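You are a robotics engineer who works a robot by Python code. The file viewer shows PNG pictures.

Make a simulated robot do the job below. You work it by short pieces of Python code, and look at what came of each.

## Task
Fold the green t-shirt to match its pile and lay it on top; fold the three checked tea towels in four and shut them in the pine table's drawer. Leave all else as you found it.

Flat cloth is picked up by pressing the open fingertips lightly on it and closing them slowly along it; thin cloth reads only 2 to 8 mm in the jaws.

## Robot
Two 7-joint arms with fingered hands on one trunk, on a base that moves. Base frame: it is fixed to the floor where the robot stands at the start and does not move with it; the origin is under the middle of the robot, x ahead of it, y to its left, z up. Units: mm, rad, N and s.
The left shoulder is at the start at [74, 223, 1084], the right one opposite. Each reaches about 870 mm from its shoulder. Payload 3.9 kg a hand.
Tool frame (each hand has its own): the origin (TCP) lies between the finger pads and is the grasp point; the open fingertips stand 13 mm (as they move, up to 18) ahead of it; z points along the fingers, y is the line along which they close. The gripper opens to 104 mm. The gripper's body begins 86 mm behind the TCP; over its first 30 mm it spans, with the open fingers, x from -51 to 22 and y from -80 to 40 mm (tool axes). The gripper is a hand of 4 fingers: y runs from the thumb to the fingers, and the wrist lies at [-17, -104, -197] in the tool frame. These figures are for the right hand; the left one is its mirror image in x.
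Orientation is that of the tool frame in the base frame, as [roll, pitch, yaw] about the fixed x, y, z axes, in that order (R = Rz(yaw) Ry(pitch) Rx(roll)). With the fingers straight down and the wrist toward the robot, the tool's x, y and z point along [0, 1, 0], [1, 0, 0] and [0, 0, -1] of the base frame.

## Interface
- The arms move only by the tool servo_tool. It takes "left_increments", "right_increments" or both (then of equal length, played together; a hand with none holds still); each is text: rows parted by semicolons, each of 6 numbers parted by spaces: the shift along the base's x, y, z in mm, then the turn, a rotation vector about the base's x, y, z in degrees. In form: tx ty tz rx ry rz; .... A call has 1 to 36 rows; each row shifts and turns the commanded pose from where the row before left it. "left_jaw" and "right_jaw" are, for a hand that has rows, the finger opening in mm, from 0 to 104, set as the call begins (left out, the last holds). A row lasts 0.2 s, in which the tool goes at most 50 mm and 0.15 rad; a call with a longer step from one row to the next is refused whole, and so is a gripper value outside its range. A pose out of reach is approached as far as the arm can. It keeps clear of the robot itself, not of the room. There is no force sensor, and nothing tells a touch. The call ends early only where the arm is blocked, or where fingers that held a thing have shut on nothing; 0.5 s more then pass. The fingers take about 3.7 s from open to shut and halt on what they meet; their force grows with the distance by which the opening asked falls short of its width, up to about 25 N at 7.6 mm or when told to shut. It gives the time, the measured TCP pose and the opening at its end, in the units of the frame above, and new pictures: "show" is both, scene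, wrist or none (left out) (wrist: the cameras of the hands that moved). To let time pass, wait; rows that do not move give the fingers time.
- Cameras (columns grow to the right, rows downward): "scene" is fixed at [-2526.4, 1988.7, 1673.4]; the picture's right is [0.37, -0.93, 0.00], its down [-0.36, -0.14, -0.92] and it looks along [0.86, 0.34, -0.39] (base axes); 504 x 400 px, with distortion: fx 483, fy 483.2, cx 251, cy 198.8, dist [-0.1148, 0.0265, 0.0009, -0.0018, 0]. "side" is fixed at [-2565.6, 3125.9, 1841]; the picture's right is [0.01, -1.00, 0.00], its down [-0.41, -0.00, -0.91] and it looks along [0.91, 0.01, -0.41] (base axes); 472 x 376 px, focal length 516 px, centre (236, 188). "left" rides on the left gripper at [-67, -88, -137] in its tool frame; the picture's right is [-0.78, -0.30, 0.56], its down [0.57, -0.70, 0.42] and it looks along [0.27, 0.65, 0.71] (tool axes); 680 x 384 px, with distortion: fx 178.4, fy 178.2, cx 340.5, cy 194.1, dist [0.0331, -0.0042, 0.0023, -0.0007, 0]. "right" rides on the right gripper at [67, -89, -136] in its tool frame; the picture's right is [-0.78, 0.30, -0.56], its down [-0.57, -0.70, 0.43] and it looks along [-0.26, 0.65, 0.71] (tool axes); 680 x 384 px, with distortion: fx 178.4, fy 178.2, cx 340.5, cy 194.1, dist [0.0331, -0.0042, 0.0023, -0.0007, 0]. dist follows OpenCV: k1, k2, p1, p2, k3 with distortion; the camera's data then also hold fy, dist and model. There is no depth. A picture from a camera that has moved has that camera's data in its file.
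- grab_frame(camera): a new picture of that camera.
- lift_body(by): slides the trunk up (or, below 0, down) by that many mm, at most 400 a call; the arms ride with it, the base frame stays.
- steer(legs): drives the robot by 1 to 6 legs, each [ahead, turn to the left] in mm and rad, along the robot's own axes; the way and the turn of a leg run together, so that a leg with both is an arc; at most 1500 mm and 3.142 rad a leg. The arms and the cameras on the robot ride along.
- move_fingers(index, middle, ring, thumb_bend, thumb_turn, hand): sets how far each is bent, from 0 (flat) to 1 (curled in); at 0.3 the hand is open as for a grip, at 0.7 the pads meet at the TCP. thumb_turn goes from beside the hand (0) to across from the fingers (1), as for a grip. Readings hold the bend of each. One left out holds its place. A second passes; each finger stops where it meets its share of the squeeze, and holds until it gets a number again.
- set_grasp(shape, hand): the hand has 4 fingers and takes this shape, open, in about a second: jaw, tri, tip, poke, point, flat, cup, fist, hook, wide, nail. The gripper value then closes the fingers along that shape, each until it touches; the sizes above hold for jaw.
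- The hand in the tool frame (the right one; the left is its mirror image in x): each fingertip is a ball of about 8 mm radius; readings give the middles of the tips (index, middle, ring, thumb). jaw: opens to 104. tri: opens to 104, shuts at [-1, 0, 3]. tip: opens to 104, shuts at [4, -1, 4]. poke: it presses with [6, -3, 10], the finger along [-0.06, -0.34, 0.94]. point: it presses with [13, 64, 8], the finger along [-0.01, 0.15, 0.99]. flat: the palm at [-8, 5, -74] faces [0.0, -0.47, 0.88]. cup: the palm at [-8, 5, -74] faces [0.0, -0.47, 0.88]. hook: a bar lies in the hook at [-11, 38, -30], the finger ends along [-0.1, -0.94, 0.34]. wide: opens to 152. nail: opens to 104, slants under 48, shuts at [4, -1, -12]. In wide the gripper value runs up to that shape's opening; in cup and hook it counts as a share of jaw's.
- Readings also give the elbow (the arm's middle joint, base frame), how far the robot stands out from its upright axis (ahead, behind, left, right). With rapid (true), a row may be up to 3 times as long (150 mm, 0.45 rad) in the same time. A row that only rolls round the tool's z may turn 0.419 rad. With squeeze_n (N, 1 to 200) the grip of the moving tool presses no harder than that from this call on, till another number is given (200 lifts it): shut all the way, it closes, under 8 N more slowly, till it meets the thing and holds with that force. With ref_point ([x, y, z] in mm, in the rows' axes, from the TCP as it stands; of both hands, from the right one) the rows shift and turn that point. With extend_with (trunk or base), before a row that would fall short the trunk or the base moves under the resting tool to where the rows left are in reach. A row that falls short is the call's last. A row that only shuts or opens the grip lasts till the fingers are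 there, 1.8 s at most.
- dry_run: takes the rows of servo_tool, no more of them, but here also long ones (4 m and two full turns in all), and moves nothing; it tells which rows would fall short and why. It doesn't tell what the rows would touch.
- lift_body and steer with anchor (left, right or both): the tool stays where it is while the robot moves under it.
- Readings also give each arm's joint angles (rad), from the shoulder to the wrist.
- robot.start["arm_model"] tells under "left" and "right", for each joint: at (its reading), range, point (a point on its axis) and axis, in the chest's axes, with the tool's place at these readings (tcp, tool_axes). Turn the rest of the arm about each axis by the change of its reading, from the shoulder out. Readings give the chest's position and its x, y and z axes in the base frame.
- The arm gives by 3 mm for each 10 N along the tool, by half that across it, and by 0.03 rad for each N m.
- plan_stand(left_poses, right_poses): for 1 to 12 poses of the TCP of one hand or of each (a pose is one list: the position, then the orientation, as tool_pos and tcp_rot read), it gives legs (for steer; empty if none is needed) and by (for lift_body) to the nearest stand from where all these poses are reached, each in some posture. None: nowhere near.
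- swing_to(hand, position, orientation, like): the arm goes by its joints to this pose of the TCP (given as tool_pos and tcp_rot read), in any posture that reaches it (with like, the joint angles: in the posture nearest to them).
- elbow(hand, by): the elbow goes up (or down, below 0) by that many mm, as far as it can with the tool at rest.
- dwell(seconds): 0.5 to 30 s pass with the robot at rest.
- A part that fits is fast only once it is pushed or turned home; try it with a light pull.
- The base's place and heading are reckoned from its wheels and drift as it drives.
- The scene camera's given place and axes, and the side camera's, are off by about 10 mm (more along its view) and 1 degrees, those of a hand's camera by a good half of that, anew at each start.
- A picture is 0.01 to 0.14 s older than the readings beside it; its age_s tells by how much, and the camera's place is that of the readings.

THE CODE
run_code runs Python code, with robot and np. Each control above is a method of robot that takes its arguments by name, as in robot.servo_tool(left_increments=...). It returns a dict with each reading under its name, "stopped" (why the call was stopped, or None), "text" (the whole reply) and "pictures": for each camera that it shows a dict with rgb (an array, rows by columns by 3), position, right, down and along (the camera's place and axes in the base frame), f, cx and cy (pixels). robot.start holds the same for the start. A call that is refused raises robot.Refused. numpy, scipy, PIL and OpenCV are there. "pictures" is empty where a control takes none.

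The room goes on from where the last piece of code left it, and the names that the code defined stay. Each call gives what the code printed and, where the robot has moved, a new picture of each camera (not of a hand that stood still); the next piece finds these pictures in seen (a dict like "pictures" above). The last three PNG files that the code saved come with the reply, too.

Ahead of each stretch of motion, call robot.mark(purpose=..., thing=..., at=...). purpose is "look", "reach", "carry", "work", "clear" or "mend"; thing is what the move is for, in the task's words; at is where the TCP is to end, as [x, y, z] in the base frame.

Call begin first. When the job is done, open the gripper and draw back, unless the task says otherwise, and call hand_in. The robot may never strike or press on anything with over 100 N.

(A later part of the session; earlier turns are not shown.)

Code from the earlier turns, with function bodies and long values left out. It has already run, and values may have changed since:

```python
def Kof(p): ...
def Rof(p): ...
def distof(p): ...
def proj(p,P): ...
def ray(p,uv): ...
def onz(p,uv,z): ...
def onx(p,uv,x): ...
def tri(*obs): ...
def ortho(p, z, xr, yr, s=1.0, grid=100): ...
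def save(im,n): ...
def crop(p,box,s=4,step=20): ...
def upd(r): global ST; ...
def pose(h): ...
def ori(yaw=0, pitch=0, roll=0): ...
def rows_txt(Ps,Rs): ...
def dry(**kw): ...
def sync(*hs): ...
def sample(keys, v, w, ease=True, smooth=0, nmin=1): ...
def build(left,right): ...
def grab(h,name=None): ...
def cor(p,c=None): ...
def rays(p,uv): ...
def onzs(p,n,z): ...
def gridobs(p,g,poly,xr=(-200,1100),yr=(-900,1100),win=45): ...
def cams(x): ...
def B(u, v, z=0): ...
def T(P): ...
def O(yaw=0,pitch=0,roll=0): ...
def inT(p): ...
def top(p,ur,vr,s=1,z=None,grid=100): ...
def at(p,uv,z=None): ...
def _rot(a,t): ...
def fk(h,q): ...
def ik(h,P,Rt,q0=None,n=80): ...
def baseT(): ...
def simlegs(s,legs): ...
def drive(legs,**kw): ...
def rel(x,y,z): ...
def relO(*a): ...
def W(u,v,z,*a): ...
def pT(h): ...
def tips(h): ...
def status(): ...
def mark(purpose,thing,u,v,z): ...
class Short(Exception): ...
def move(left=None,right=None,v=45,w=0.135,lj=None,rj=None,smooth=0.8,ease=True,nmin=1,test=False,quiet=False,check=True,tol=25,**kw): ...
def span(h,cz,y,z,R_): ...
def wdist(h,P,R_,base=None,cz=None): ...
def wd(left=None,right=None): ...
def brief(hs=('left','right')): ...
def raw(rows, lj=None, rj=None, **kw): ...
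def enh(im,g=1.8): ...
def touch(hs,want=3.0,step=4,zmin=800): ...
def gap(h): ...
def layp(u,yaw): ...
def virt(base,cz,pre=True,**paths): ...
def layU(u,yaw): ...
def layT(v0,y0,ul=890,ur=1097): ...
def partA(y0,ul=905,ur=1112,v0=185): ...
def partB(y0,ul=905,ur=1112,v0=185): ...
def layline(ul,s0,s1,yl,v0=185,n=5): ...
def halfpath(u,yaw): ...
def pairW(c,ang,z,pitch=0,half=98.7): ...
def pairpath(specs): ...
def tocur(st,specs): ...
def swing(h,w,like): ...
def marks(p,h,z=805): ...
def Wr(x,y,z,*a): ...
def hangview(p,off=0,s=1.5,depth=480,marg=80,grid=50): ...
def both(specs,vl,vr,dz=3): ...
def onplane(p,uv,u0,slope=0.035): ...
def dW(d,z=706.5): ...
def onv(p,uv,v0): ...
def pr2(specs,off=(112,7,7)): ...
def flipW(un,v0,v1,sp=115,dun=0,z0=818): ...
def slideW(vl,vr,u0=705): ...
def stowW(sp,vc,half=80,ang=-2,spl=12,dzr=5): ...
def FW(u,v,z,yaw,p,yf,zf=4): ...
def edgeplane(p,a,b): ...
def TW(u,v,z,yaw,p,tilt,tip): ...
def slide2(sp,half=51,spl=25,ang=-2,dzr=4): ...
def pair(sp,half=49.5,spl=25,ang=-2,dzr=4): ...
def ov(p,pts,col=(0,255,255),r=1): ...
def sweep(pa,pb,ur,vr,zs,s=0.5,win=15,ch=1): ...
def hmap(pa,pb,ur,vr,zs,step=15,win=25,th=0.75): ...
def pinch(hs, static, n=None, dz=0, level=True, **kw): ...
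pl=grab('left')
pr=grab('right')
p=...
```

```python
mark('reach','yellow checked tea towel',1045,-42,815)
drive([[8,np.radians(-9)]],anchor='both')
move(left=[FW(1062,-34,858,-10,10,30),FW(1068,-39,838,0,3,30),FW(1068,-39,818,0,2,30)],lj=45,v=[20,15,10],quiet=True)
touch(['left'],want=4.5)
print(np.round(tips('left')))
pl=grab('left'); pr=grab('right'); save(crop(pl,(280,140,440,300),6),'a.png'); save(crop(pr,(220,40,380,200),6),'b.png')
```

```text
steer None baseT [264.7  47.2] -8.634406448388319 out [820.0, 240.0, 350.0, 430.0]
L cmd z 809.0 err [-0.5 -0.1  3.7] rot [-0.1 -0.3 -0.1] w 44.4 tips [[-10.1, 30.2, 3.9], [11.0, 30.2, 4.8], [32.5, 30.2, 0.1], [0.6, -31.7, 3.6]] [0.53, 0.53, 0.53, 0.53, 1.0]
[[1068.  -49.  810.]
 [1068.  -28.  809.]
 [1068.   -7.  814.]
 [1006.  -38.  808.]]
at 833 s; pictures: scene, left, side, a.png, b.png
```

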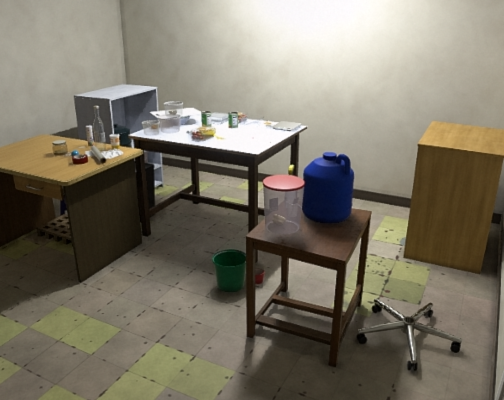

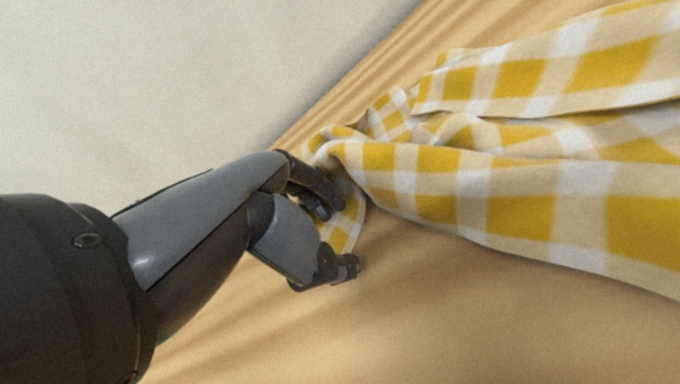

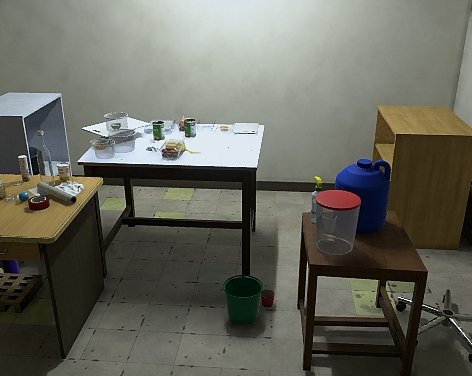

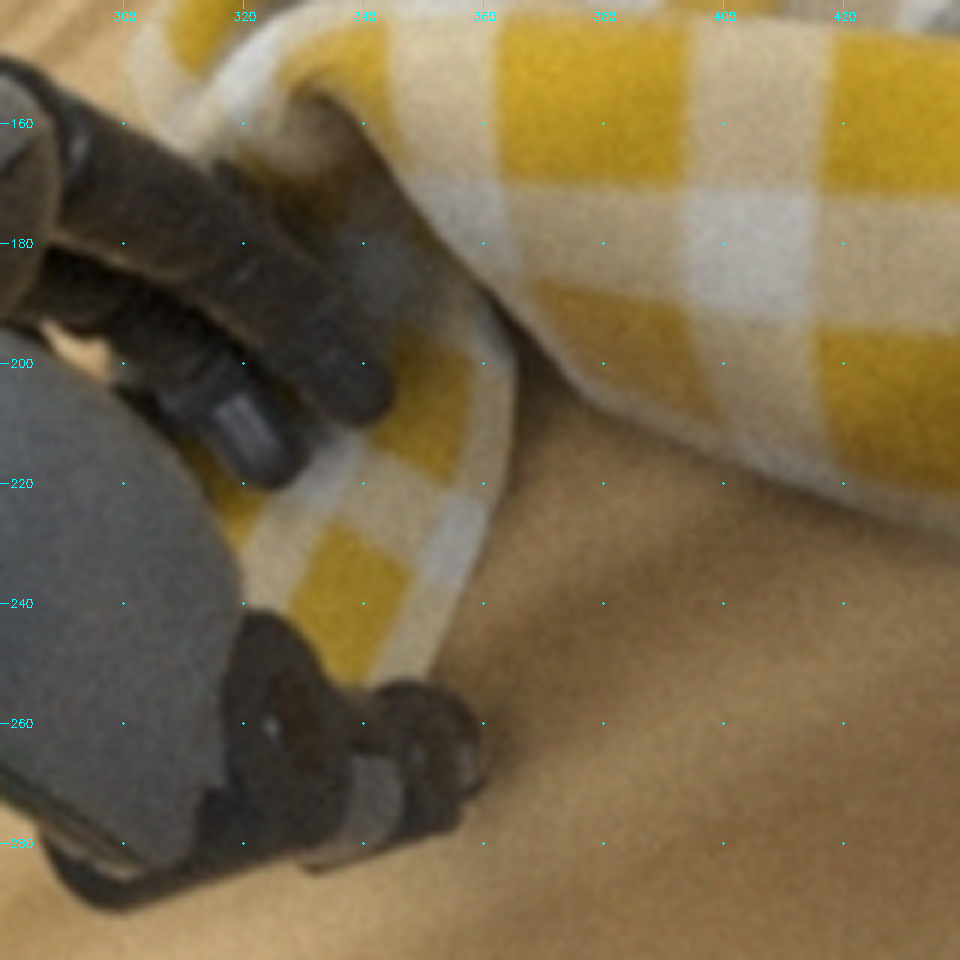

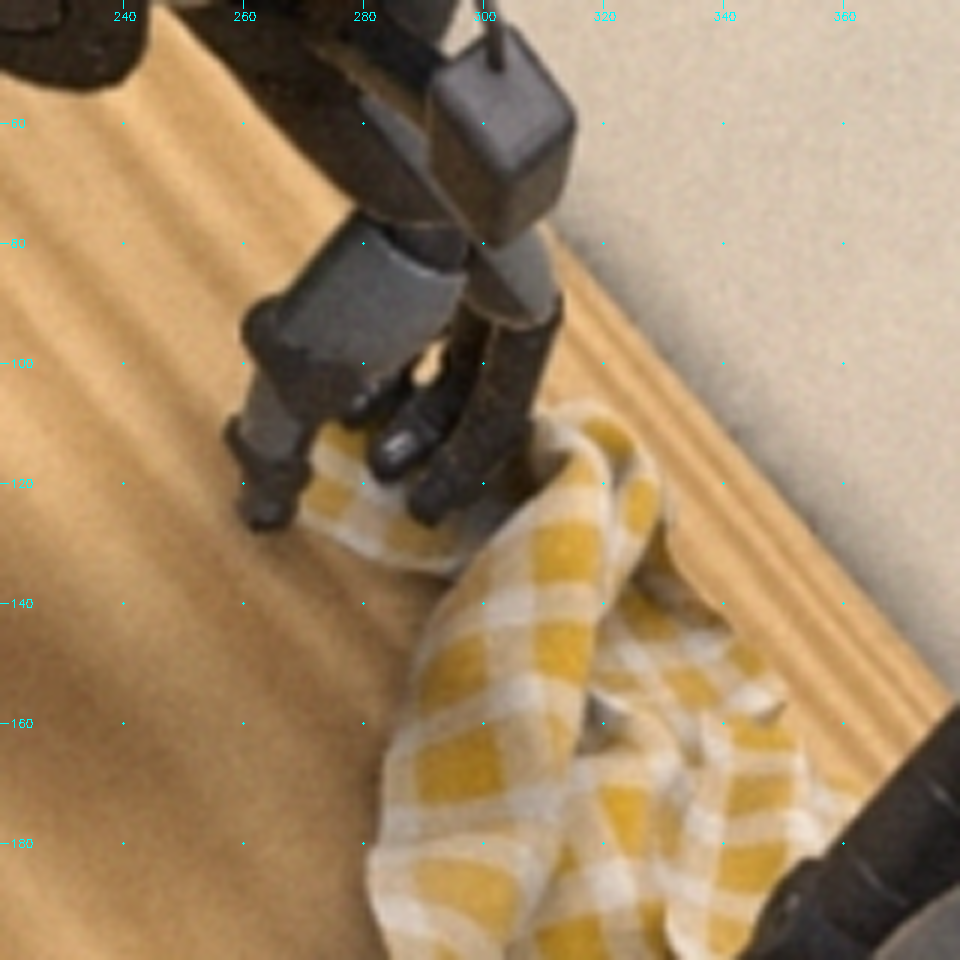

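```python
mark('work','yellow checked tea towel',1040,-20,870)
pinch(['left'],static='fingers')
p=pT('left')
move(left=[W(p[0]-3,p[1]+1,838,0,3),W(p[0]-22,p[1]+18,872,-4,8)],v=[10,16],quiet=True); print(gap('left'))
pl=grab('left'); pr=grab('right'); save(crop(pl,(260,60,680,340),3),'a.png'); save(crop(pr,(200,20,440,300),4),'b.png')
```

```text
L cmd z 808.2 err [0.  0.  1.3] rot [ 0.  0. -0.] w 0.0 tips [[-6.9, 3.8, 4.1], [11.1, 1.0, 3.5], [29.3, 0.2, 1.2], [-0.3, -8.5, 4.0]] [0.7, 0.71, 0.72, 0.7, 1.0]
gap {'left': (12.3, 9.5)}
(11.2, 10.0)
at 838 s; pictures: scene, left, side, a.png, b.png
```

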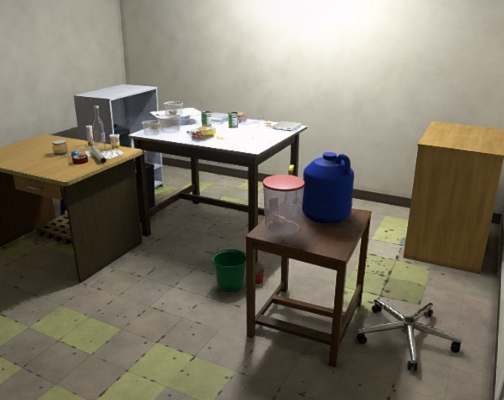

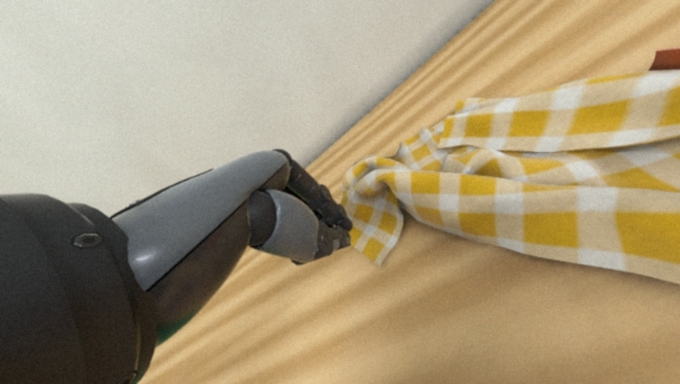

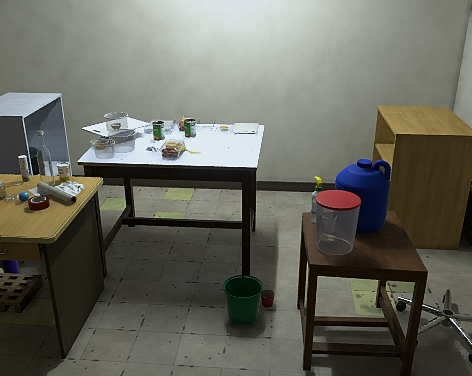

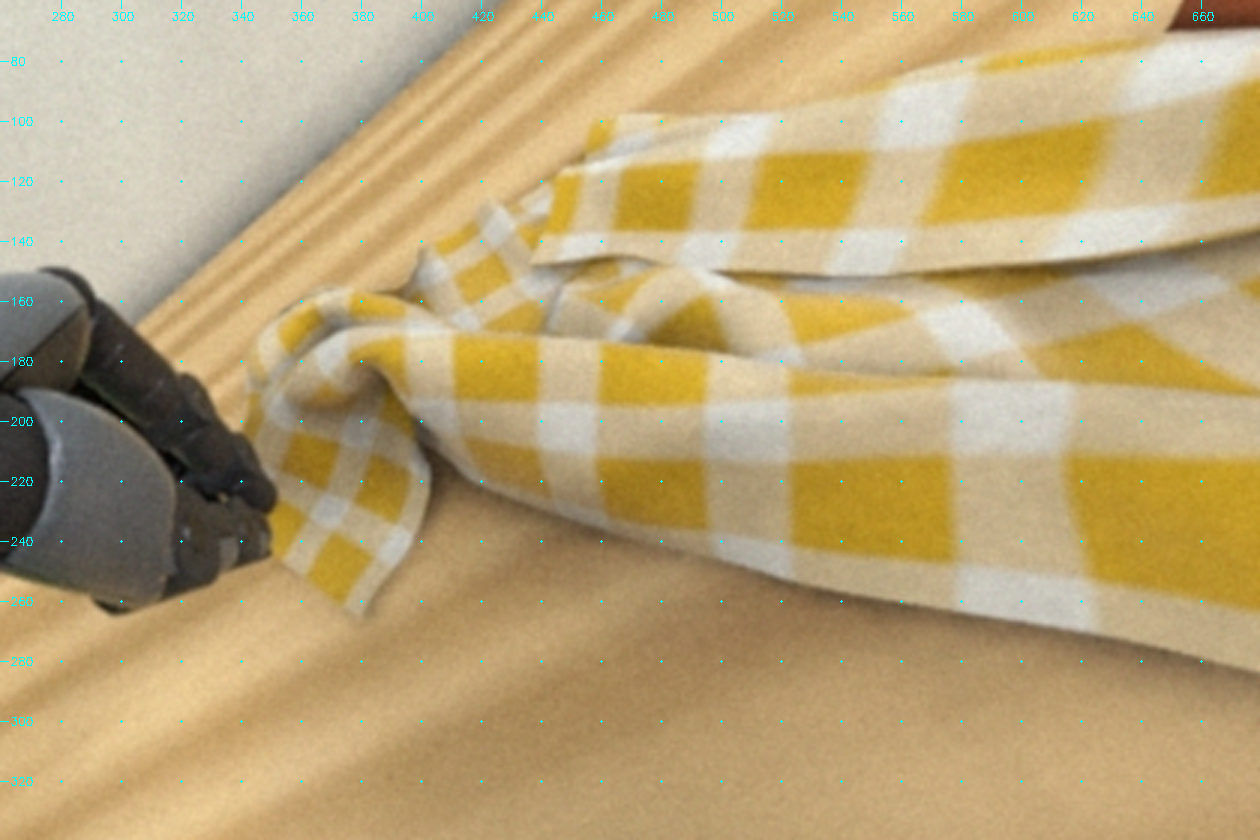

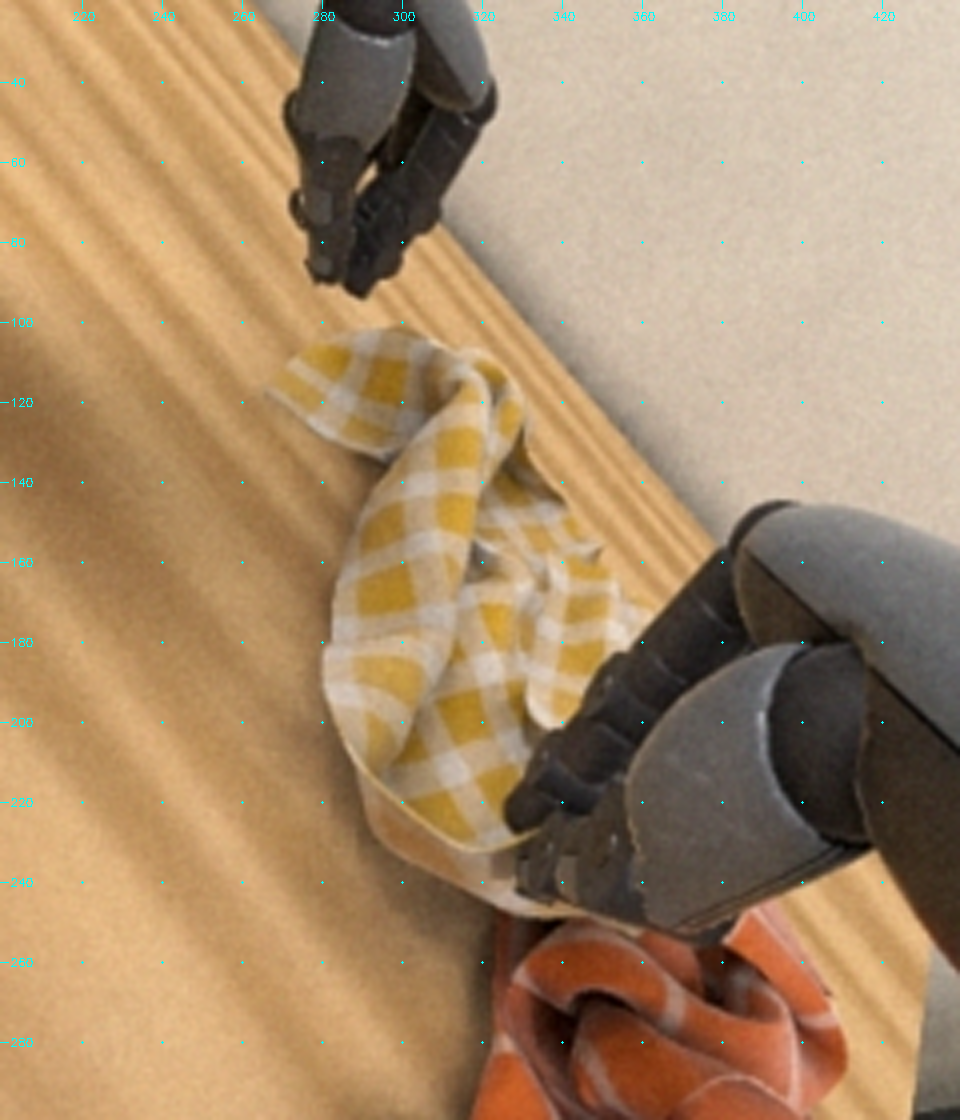

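```python
print(tri((inT(pl),(381,265)),(inT(pr),(266,117))), tri((inT(pl),(391,242)),(inT(pr),(281,127))),tri((inT(pl),(370,229)),(inT(pr),(285,120))),tri((inT(pl),(357,251)),(inT(pr),(272,110))))
save(top(pl,(960,1160),(-120,80),4,z=812,grid=20),'a.png'); save(top(pr,(960,1160),(-120,80),4,z=812,grid=20),'b.png')
```

```text
(array([1019.1,  -27.2,  817.1]), array([1.4, 1.4])) (array([1037.3,  -48.8,  812.6]), array([0.3, 0.3])) (array([1065.1,  -33.8,  812.7]), array([1.5, 1.5])) (array([1049.8,   -8.4,  815.2]), array([0.6, 0.6]))
at 838 s; pictures: a.png, b.png
```

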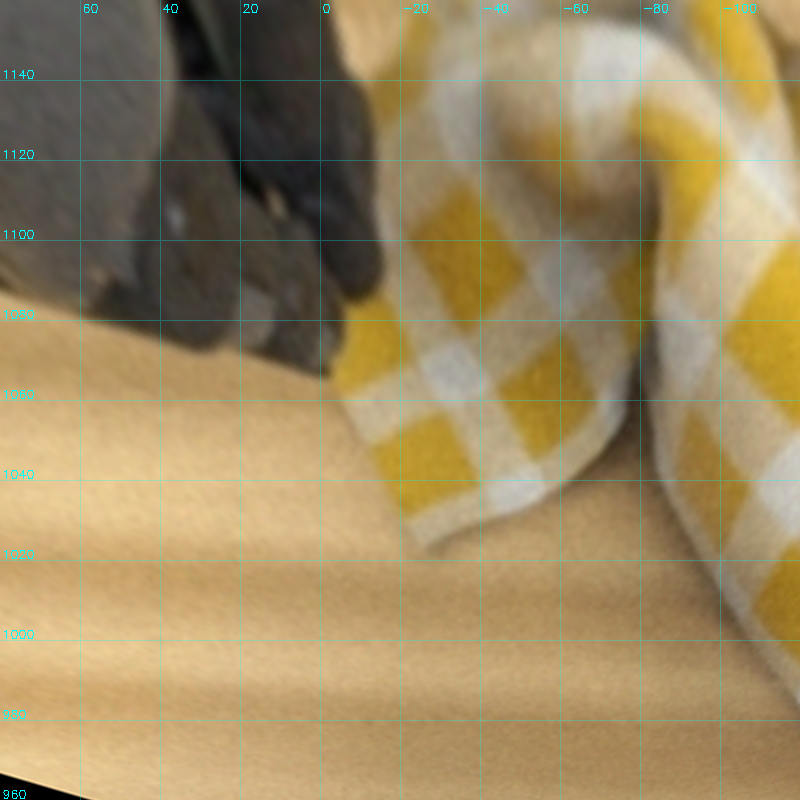

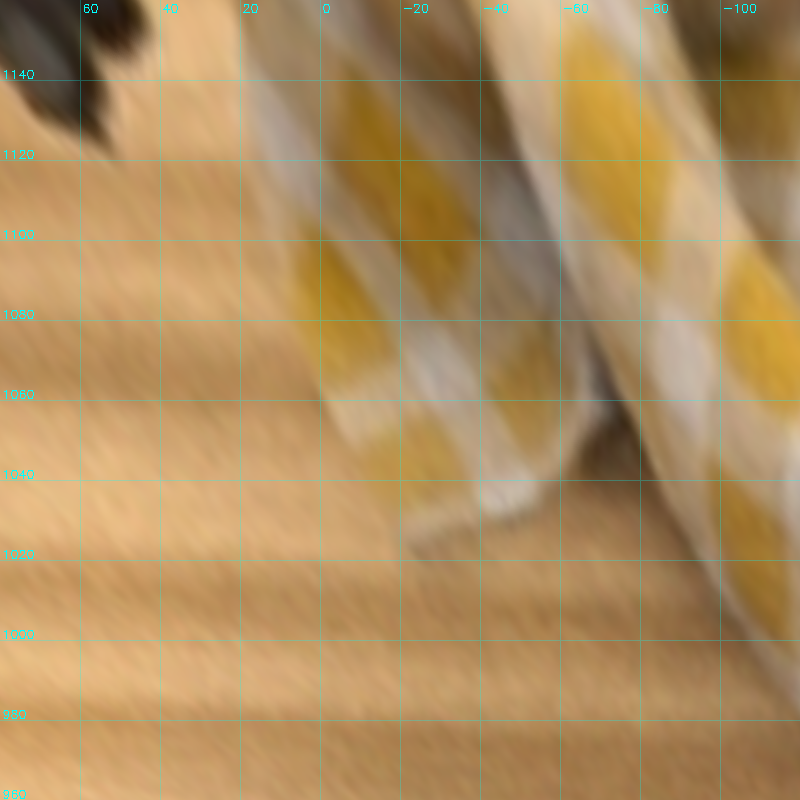

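```python
mark('mend','yellow checked tea towel',1060,-36,812)
move(left=[FW(1033,-27,850,-12,4,-28),FW(1033,-29,832,-14,2,-28),FW(1033,-29,814,-14,1,-28)],lj=42,v=[12,10,8],quiet=True,nmin=6)
touch(['left'],want=5)
print(np.round(tips('left')))
pl0=grab('left'); pr0=grab('right')
pinch(['left'],static=None,dz=-1)
pl=grab('left'); pr=grab('right'); save(np.hstack([crop(pl0,(280,160,420,300),4),crop(pl,(280,160,420,300),4)]),'a.png'); save(np.hstack([crop(pr0,(230,60,350,180),5),crop(pr,(230,60,350,180),5)]),'b.png')
```

```text
L cmd z 804.4 err [0.  0.5 5.4] rot [ 0.1 -0.2 -0.1] w 42.0 tips [[-9.4, 29.4, 3.0], [11.1, 29.4, 5.0], [32.0, 29.7, 0.0], [-0.1, -31.0, 3.7]] [0.54, 0.54, 0.54, 0.54, 1.0]
[[1086.  -52.  807.]
 [1091.  -32.  805.]
 [1097.  -11.  810.]
 [1030.  -28.  805.]]
L cmd z 803.0 err [-0.4 -0.3  7. ] rot [ 0.1 -0.2 -0.1] w 0.0 tips [[-6.7, 2.1, 3.4], [11.7, -0.3, 4.8], [29.0, 0.9, 0.2], [0.5, -8.1, 3.7]] [0.7, 0.72, 0.72, 0.7, 1.0]
gap {'left': (10.2, 7.8)}
at 845 s; pictures: scene, left, side, a.png, b.png
```

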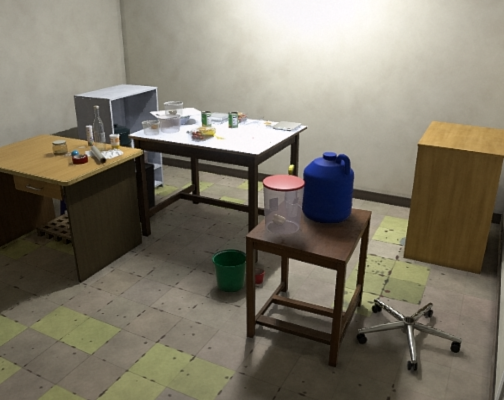

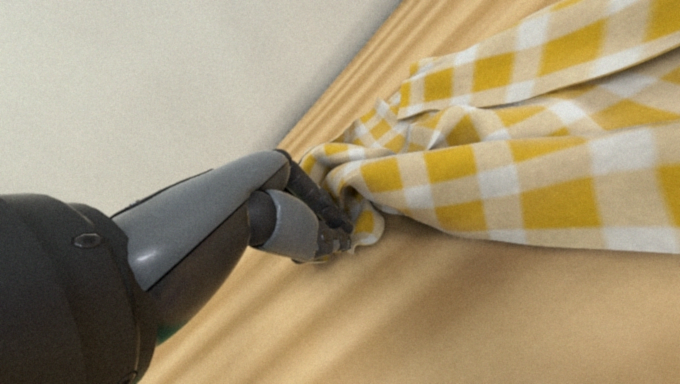

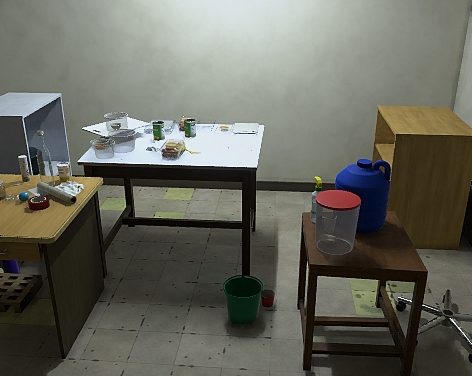

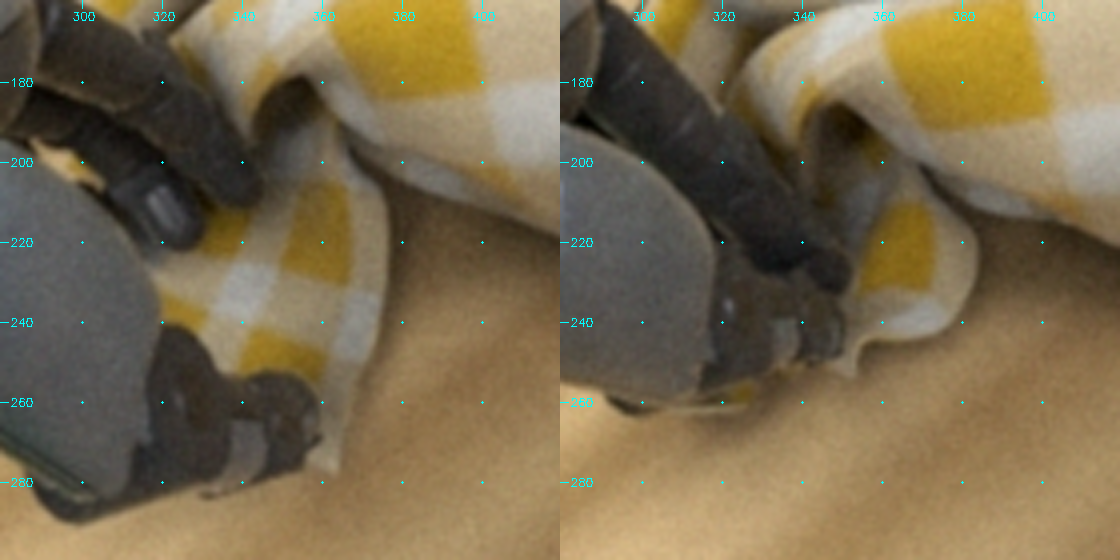

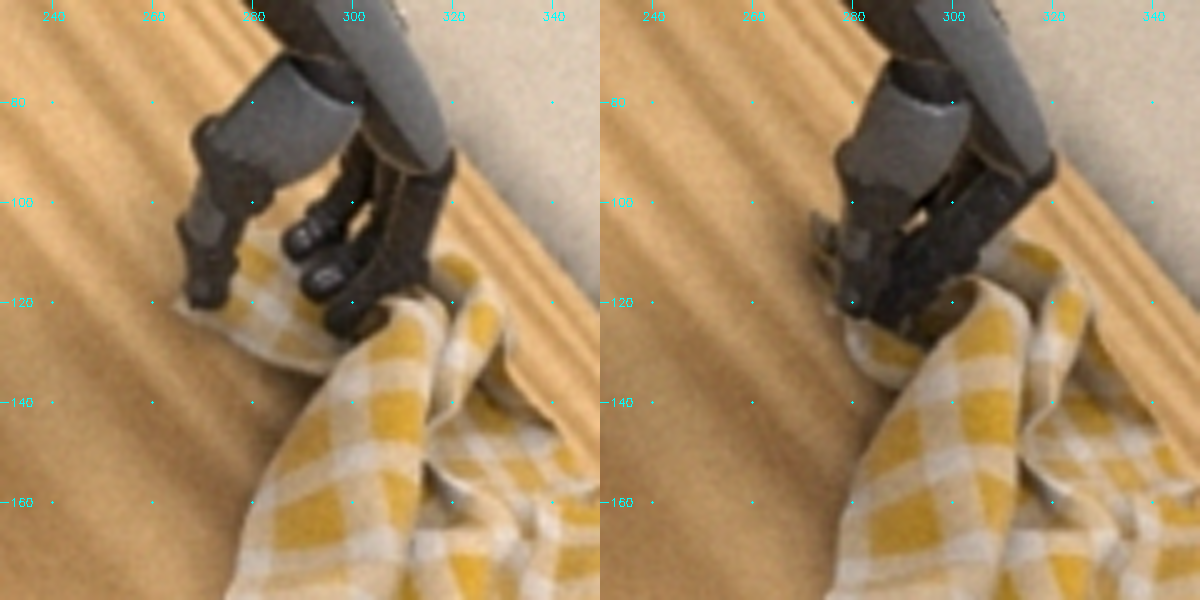

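```python
p=pT('left')
move(left=[W(p[0]-5,p[1]+3,840,-14,3)],v=9,quiet=True); print(gap('left'))
pl=grab('left'); pr=grab('right'); save(crop(pl,(280,140,440,300),6),'a.png'); save(crop(pr,(220,40,380,200),6),'b.png')
```

```text
(10.5, 9.7)
at 847 s; pictures: scene, left, side, a.png, b.png
```

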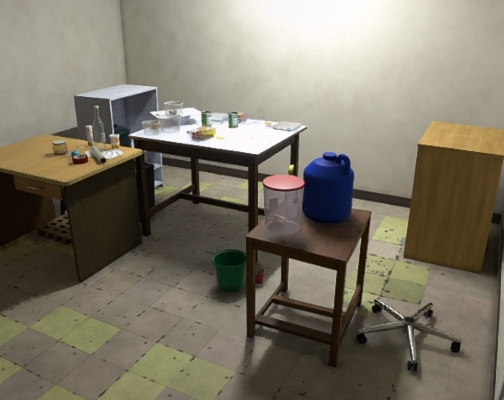

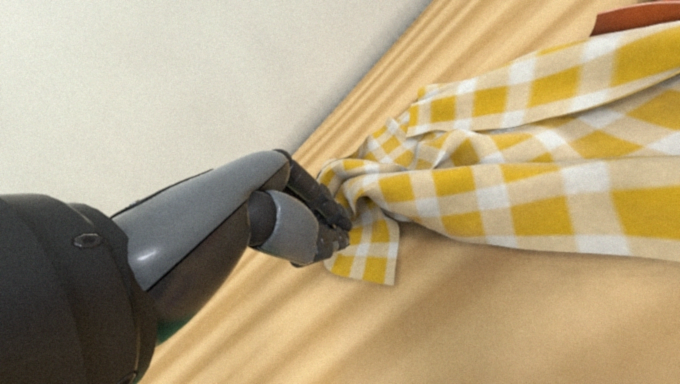

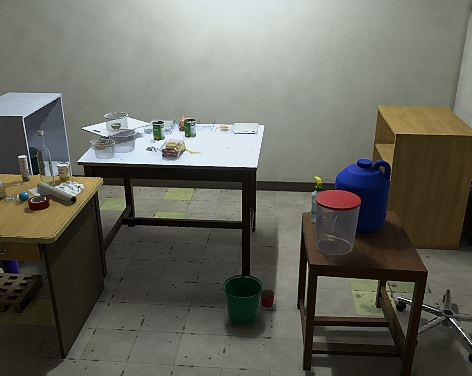

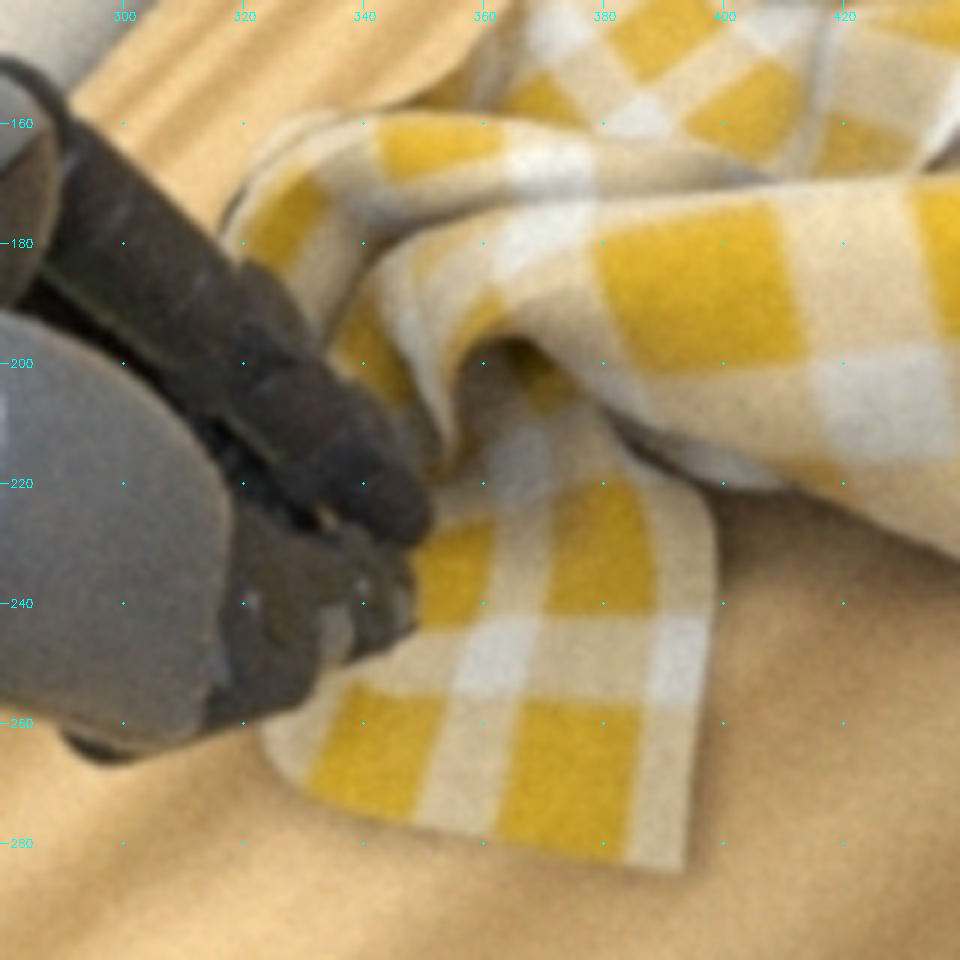

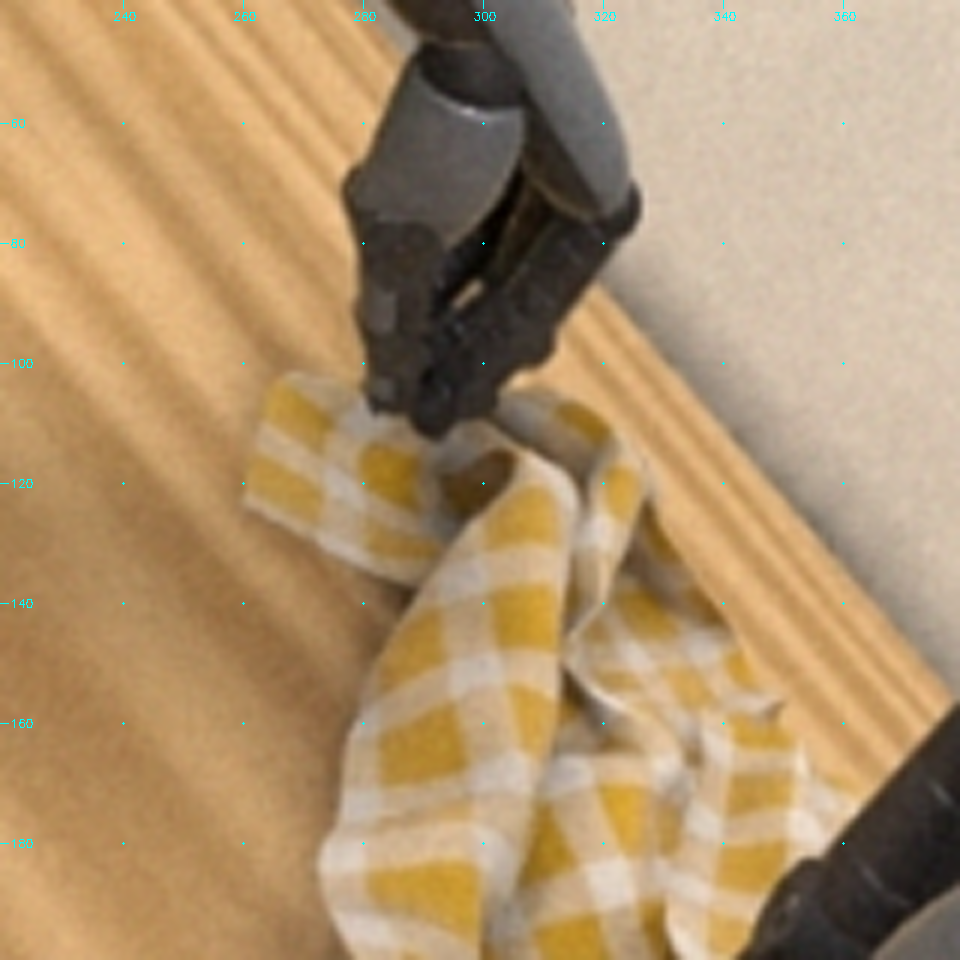

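```python
c=tri((inT(pl),(393,285)),(inT(pr),(260,123))); print(c, at(pl,(393,285),806), at(pl,(362,249),808), at(pl,(391,249),808), at(pl,(355,278),808))
save(top(pl,(960,1160),(-120,80),4,z=808,grid=20),'a.png')
```

```text
(array([999.4, -38. , 814.5]), array([2.6, 2.6])) [1003.7  -38.   806. ] [1046.1  -34.9  808. ] [1025.6  -57.1  808. ] [1029.8  -12.7  808. ]
at 847 s; pictures: a.png
```

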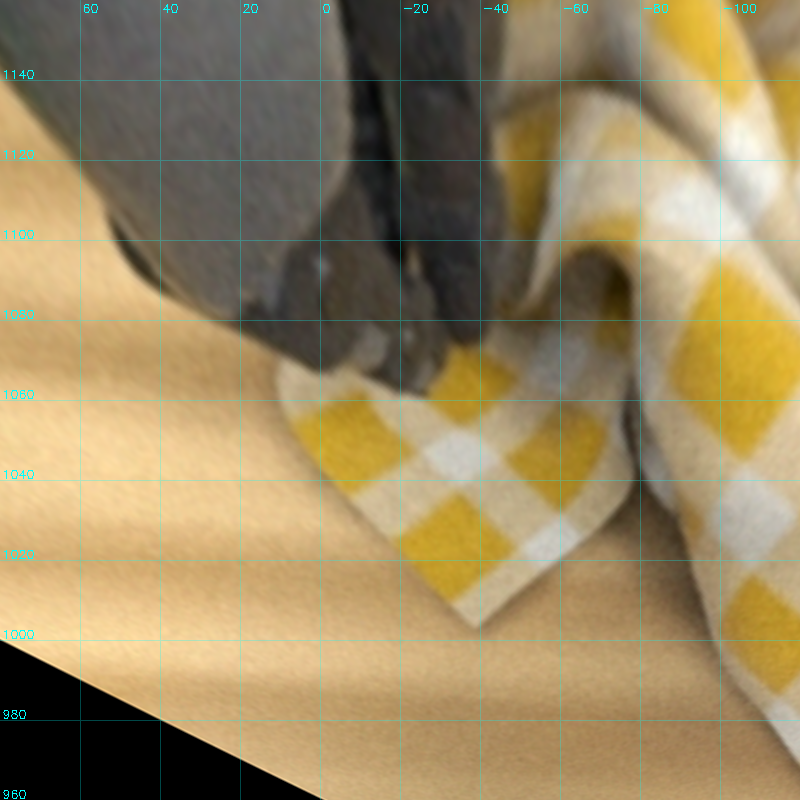

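```python
mark('mend','yellow checked tea towel',985,-12,815)
move(left=[FW(1020,-36,840,-6,12,-41),FW(1018,-37,812,-4,14,-41)],lj=68,v=[8,8],quiet=True,nmin=12)
touch(['left'],want=3,zmin=795)
z=tips('left')[3][2]-3; print(np.round(tips('left')))
move(left=[FW(945,-8,z+1,-12,8,-41)],v=12,quiet=True); brief(['left'])
pl=grab('left'); pr=grab('right'); save(crop(marks(pl,'left',z=806),(240,120,480,330),5),'a.png'); save(crop(pr,(160,40,400,260),4),'b.png'); print(np.round(tips('left')))
```

```text
L cmd z 815.9 err [-1.1  0.7  3.4] rot [0.2 0.3 0. ] w 66.7 tips [[-11.4, 42.2, 3.9], [11.1, 42.9, 3.7], [33.8, 41.9, -0.1], [-0.6, -42.0, 2.9]] [0.44, 0.44, 0.44, 0.45, 0.99]
[[1097.  -53.  825.]
 [1099.  -31.  826.]
 [1099.   -8.  829.]
 [1016.  -37.  807.]]
L cmd z 814.2 err [-1.2  0.9  1.6] rot [ 0.1 -0.1 -0.1] w 49.0 tips [[-9.8, 31.8, 4.5], [10.7, 31.7, 4.1], [31.8, 26.9, 1.5], [-0.1, -32.4, 2.7]] [0.51, 0.51, 0.55, 0.51, 1.0]
[[1012.  -32.  816.]
 [1016.  -12.  816.]
 [1016.   10.  818.]
 [ 952.   -9.  809.]]
at 853 s; pictures: scene, left, side, a.png, b.png
```

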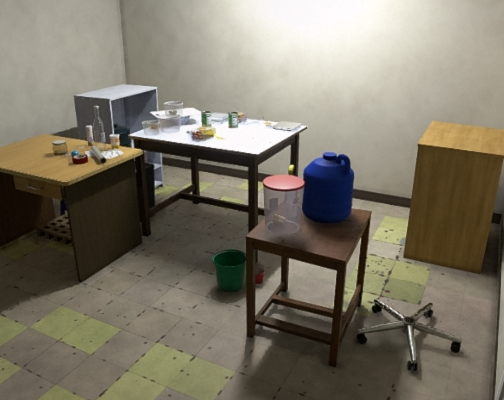

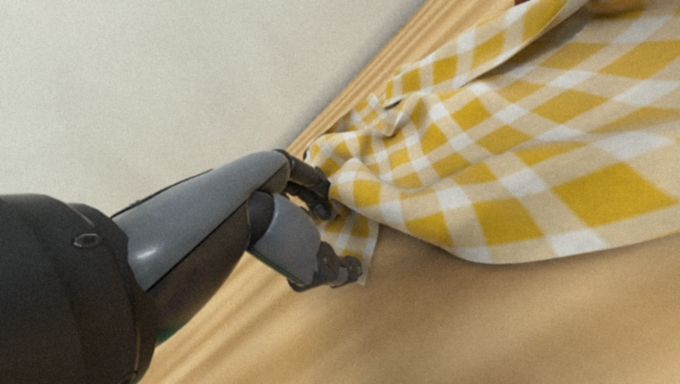

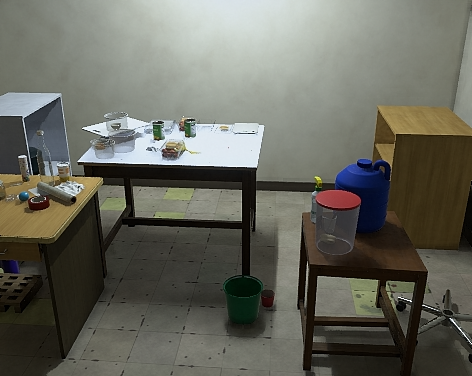

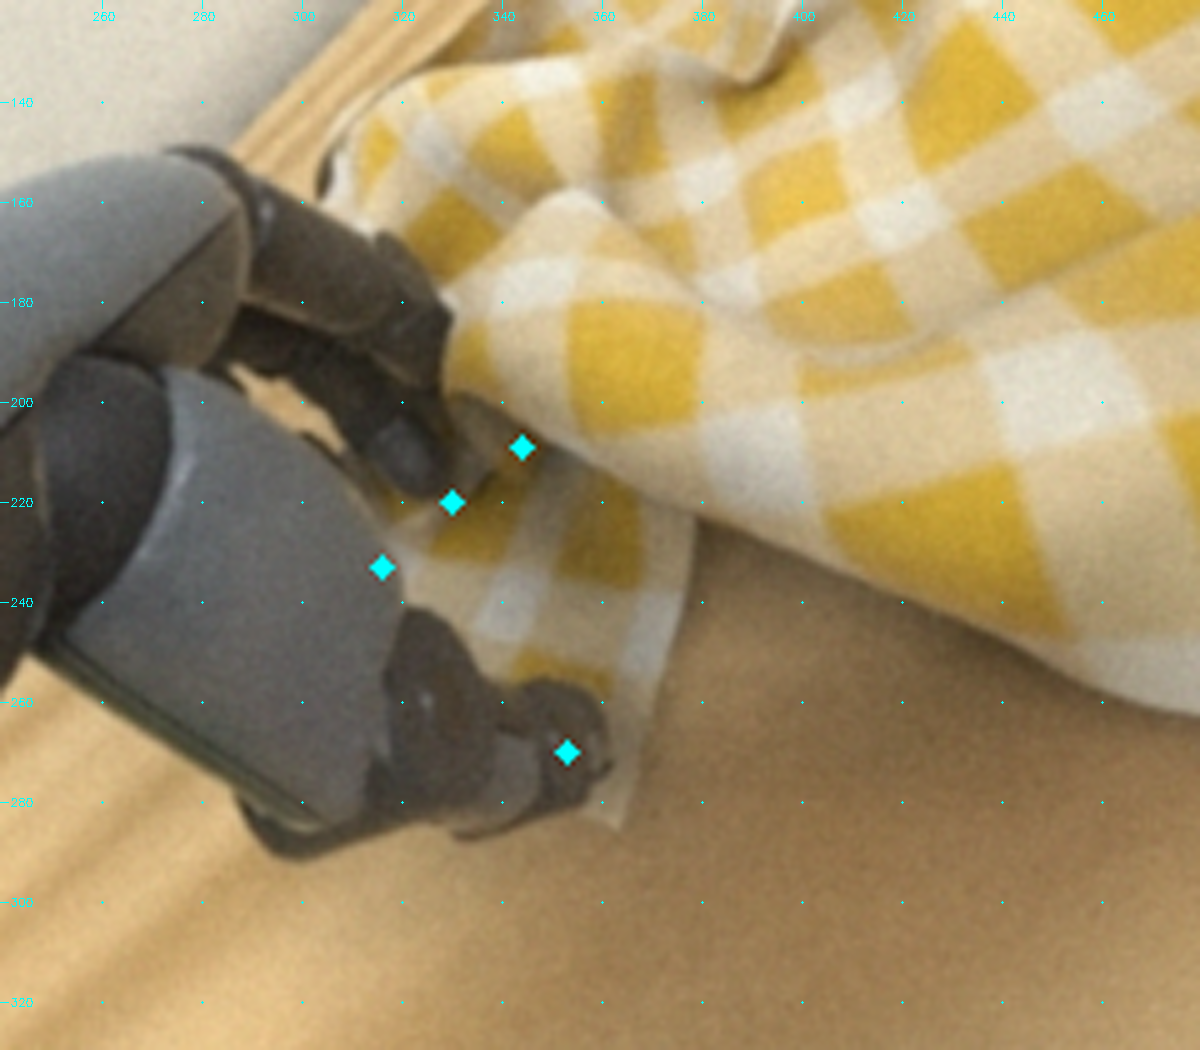

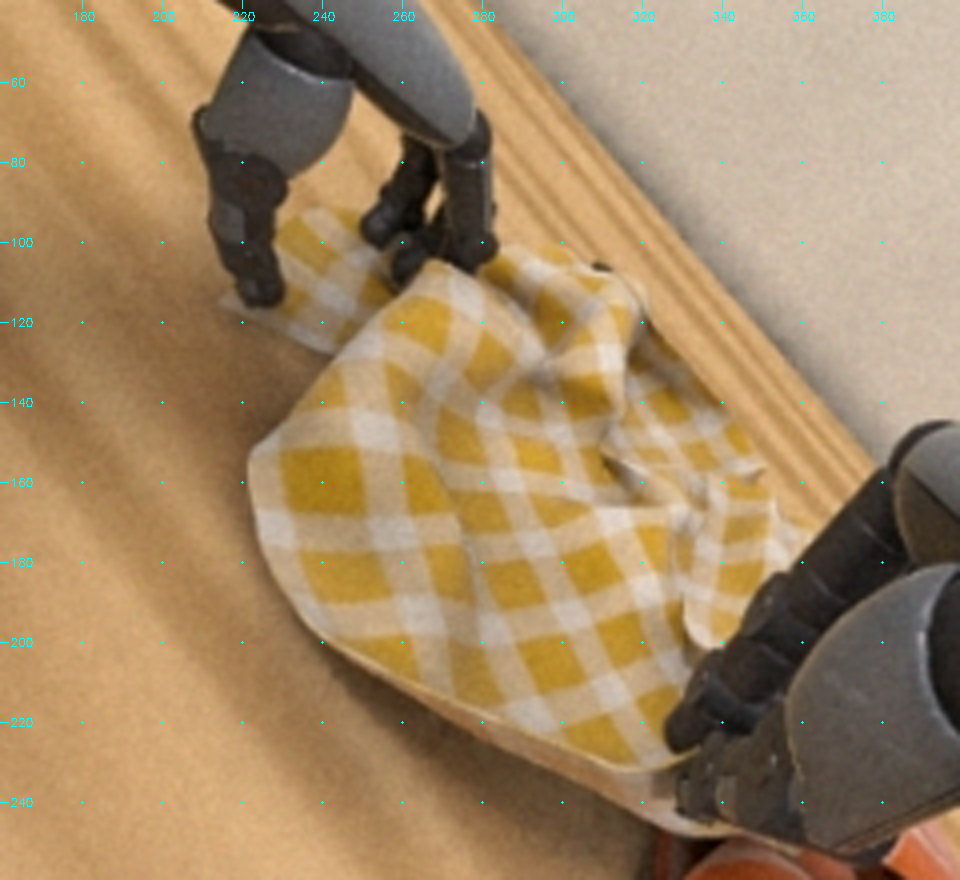

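```python
mark('mend','yellow checked tea towel',935,60,825)
z=tips('left')[3][2]-3.5
move(left=[FW(950,-6,z,-14,26,-33,3),FW(925,45,z+1,-20,26,-33,3),FW(902,90,z+1.5,-26,22,-33,3)],v=[12,14,14],quiet=True); brief(['left'])
pl=grab('left'); pr=grab('right'); save(crop(marks(pl,'left',z=806),(240,120,480,330),5),'a.png'); save(crop(pr,(120,20,400,260),4),'b.png'); print(np.round(tips('left')))
```

```text
L cmd z 821.7 err [-1.1 -1.3  6.8] rot [0.  0.4 0.3] w 71.3 tips [[-10.8, 40.6, 4.2], [11.2, 41.3, 3.8], [33.4, 41.3, 0.5], [0.6, -44.8, 1.8]] [0.44, 0.44, 0.44, 0.39, 0.99]
[[958.  49. 840.]
 [968.  69. 840.]
 [977.  89. 843.]
 [891.  94. 810.]]
at 856 s; pictures: scene, left, side, a.png, b.png
```

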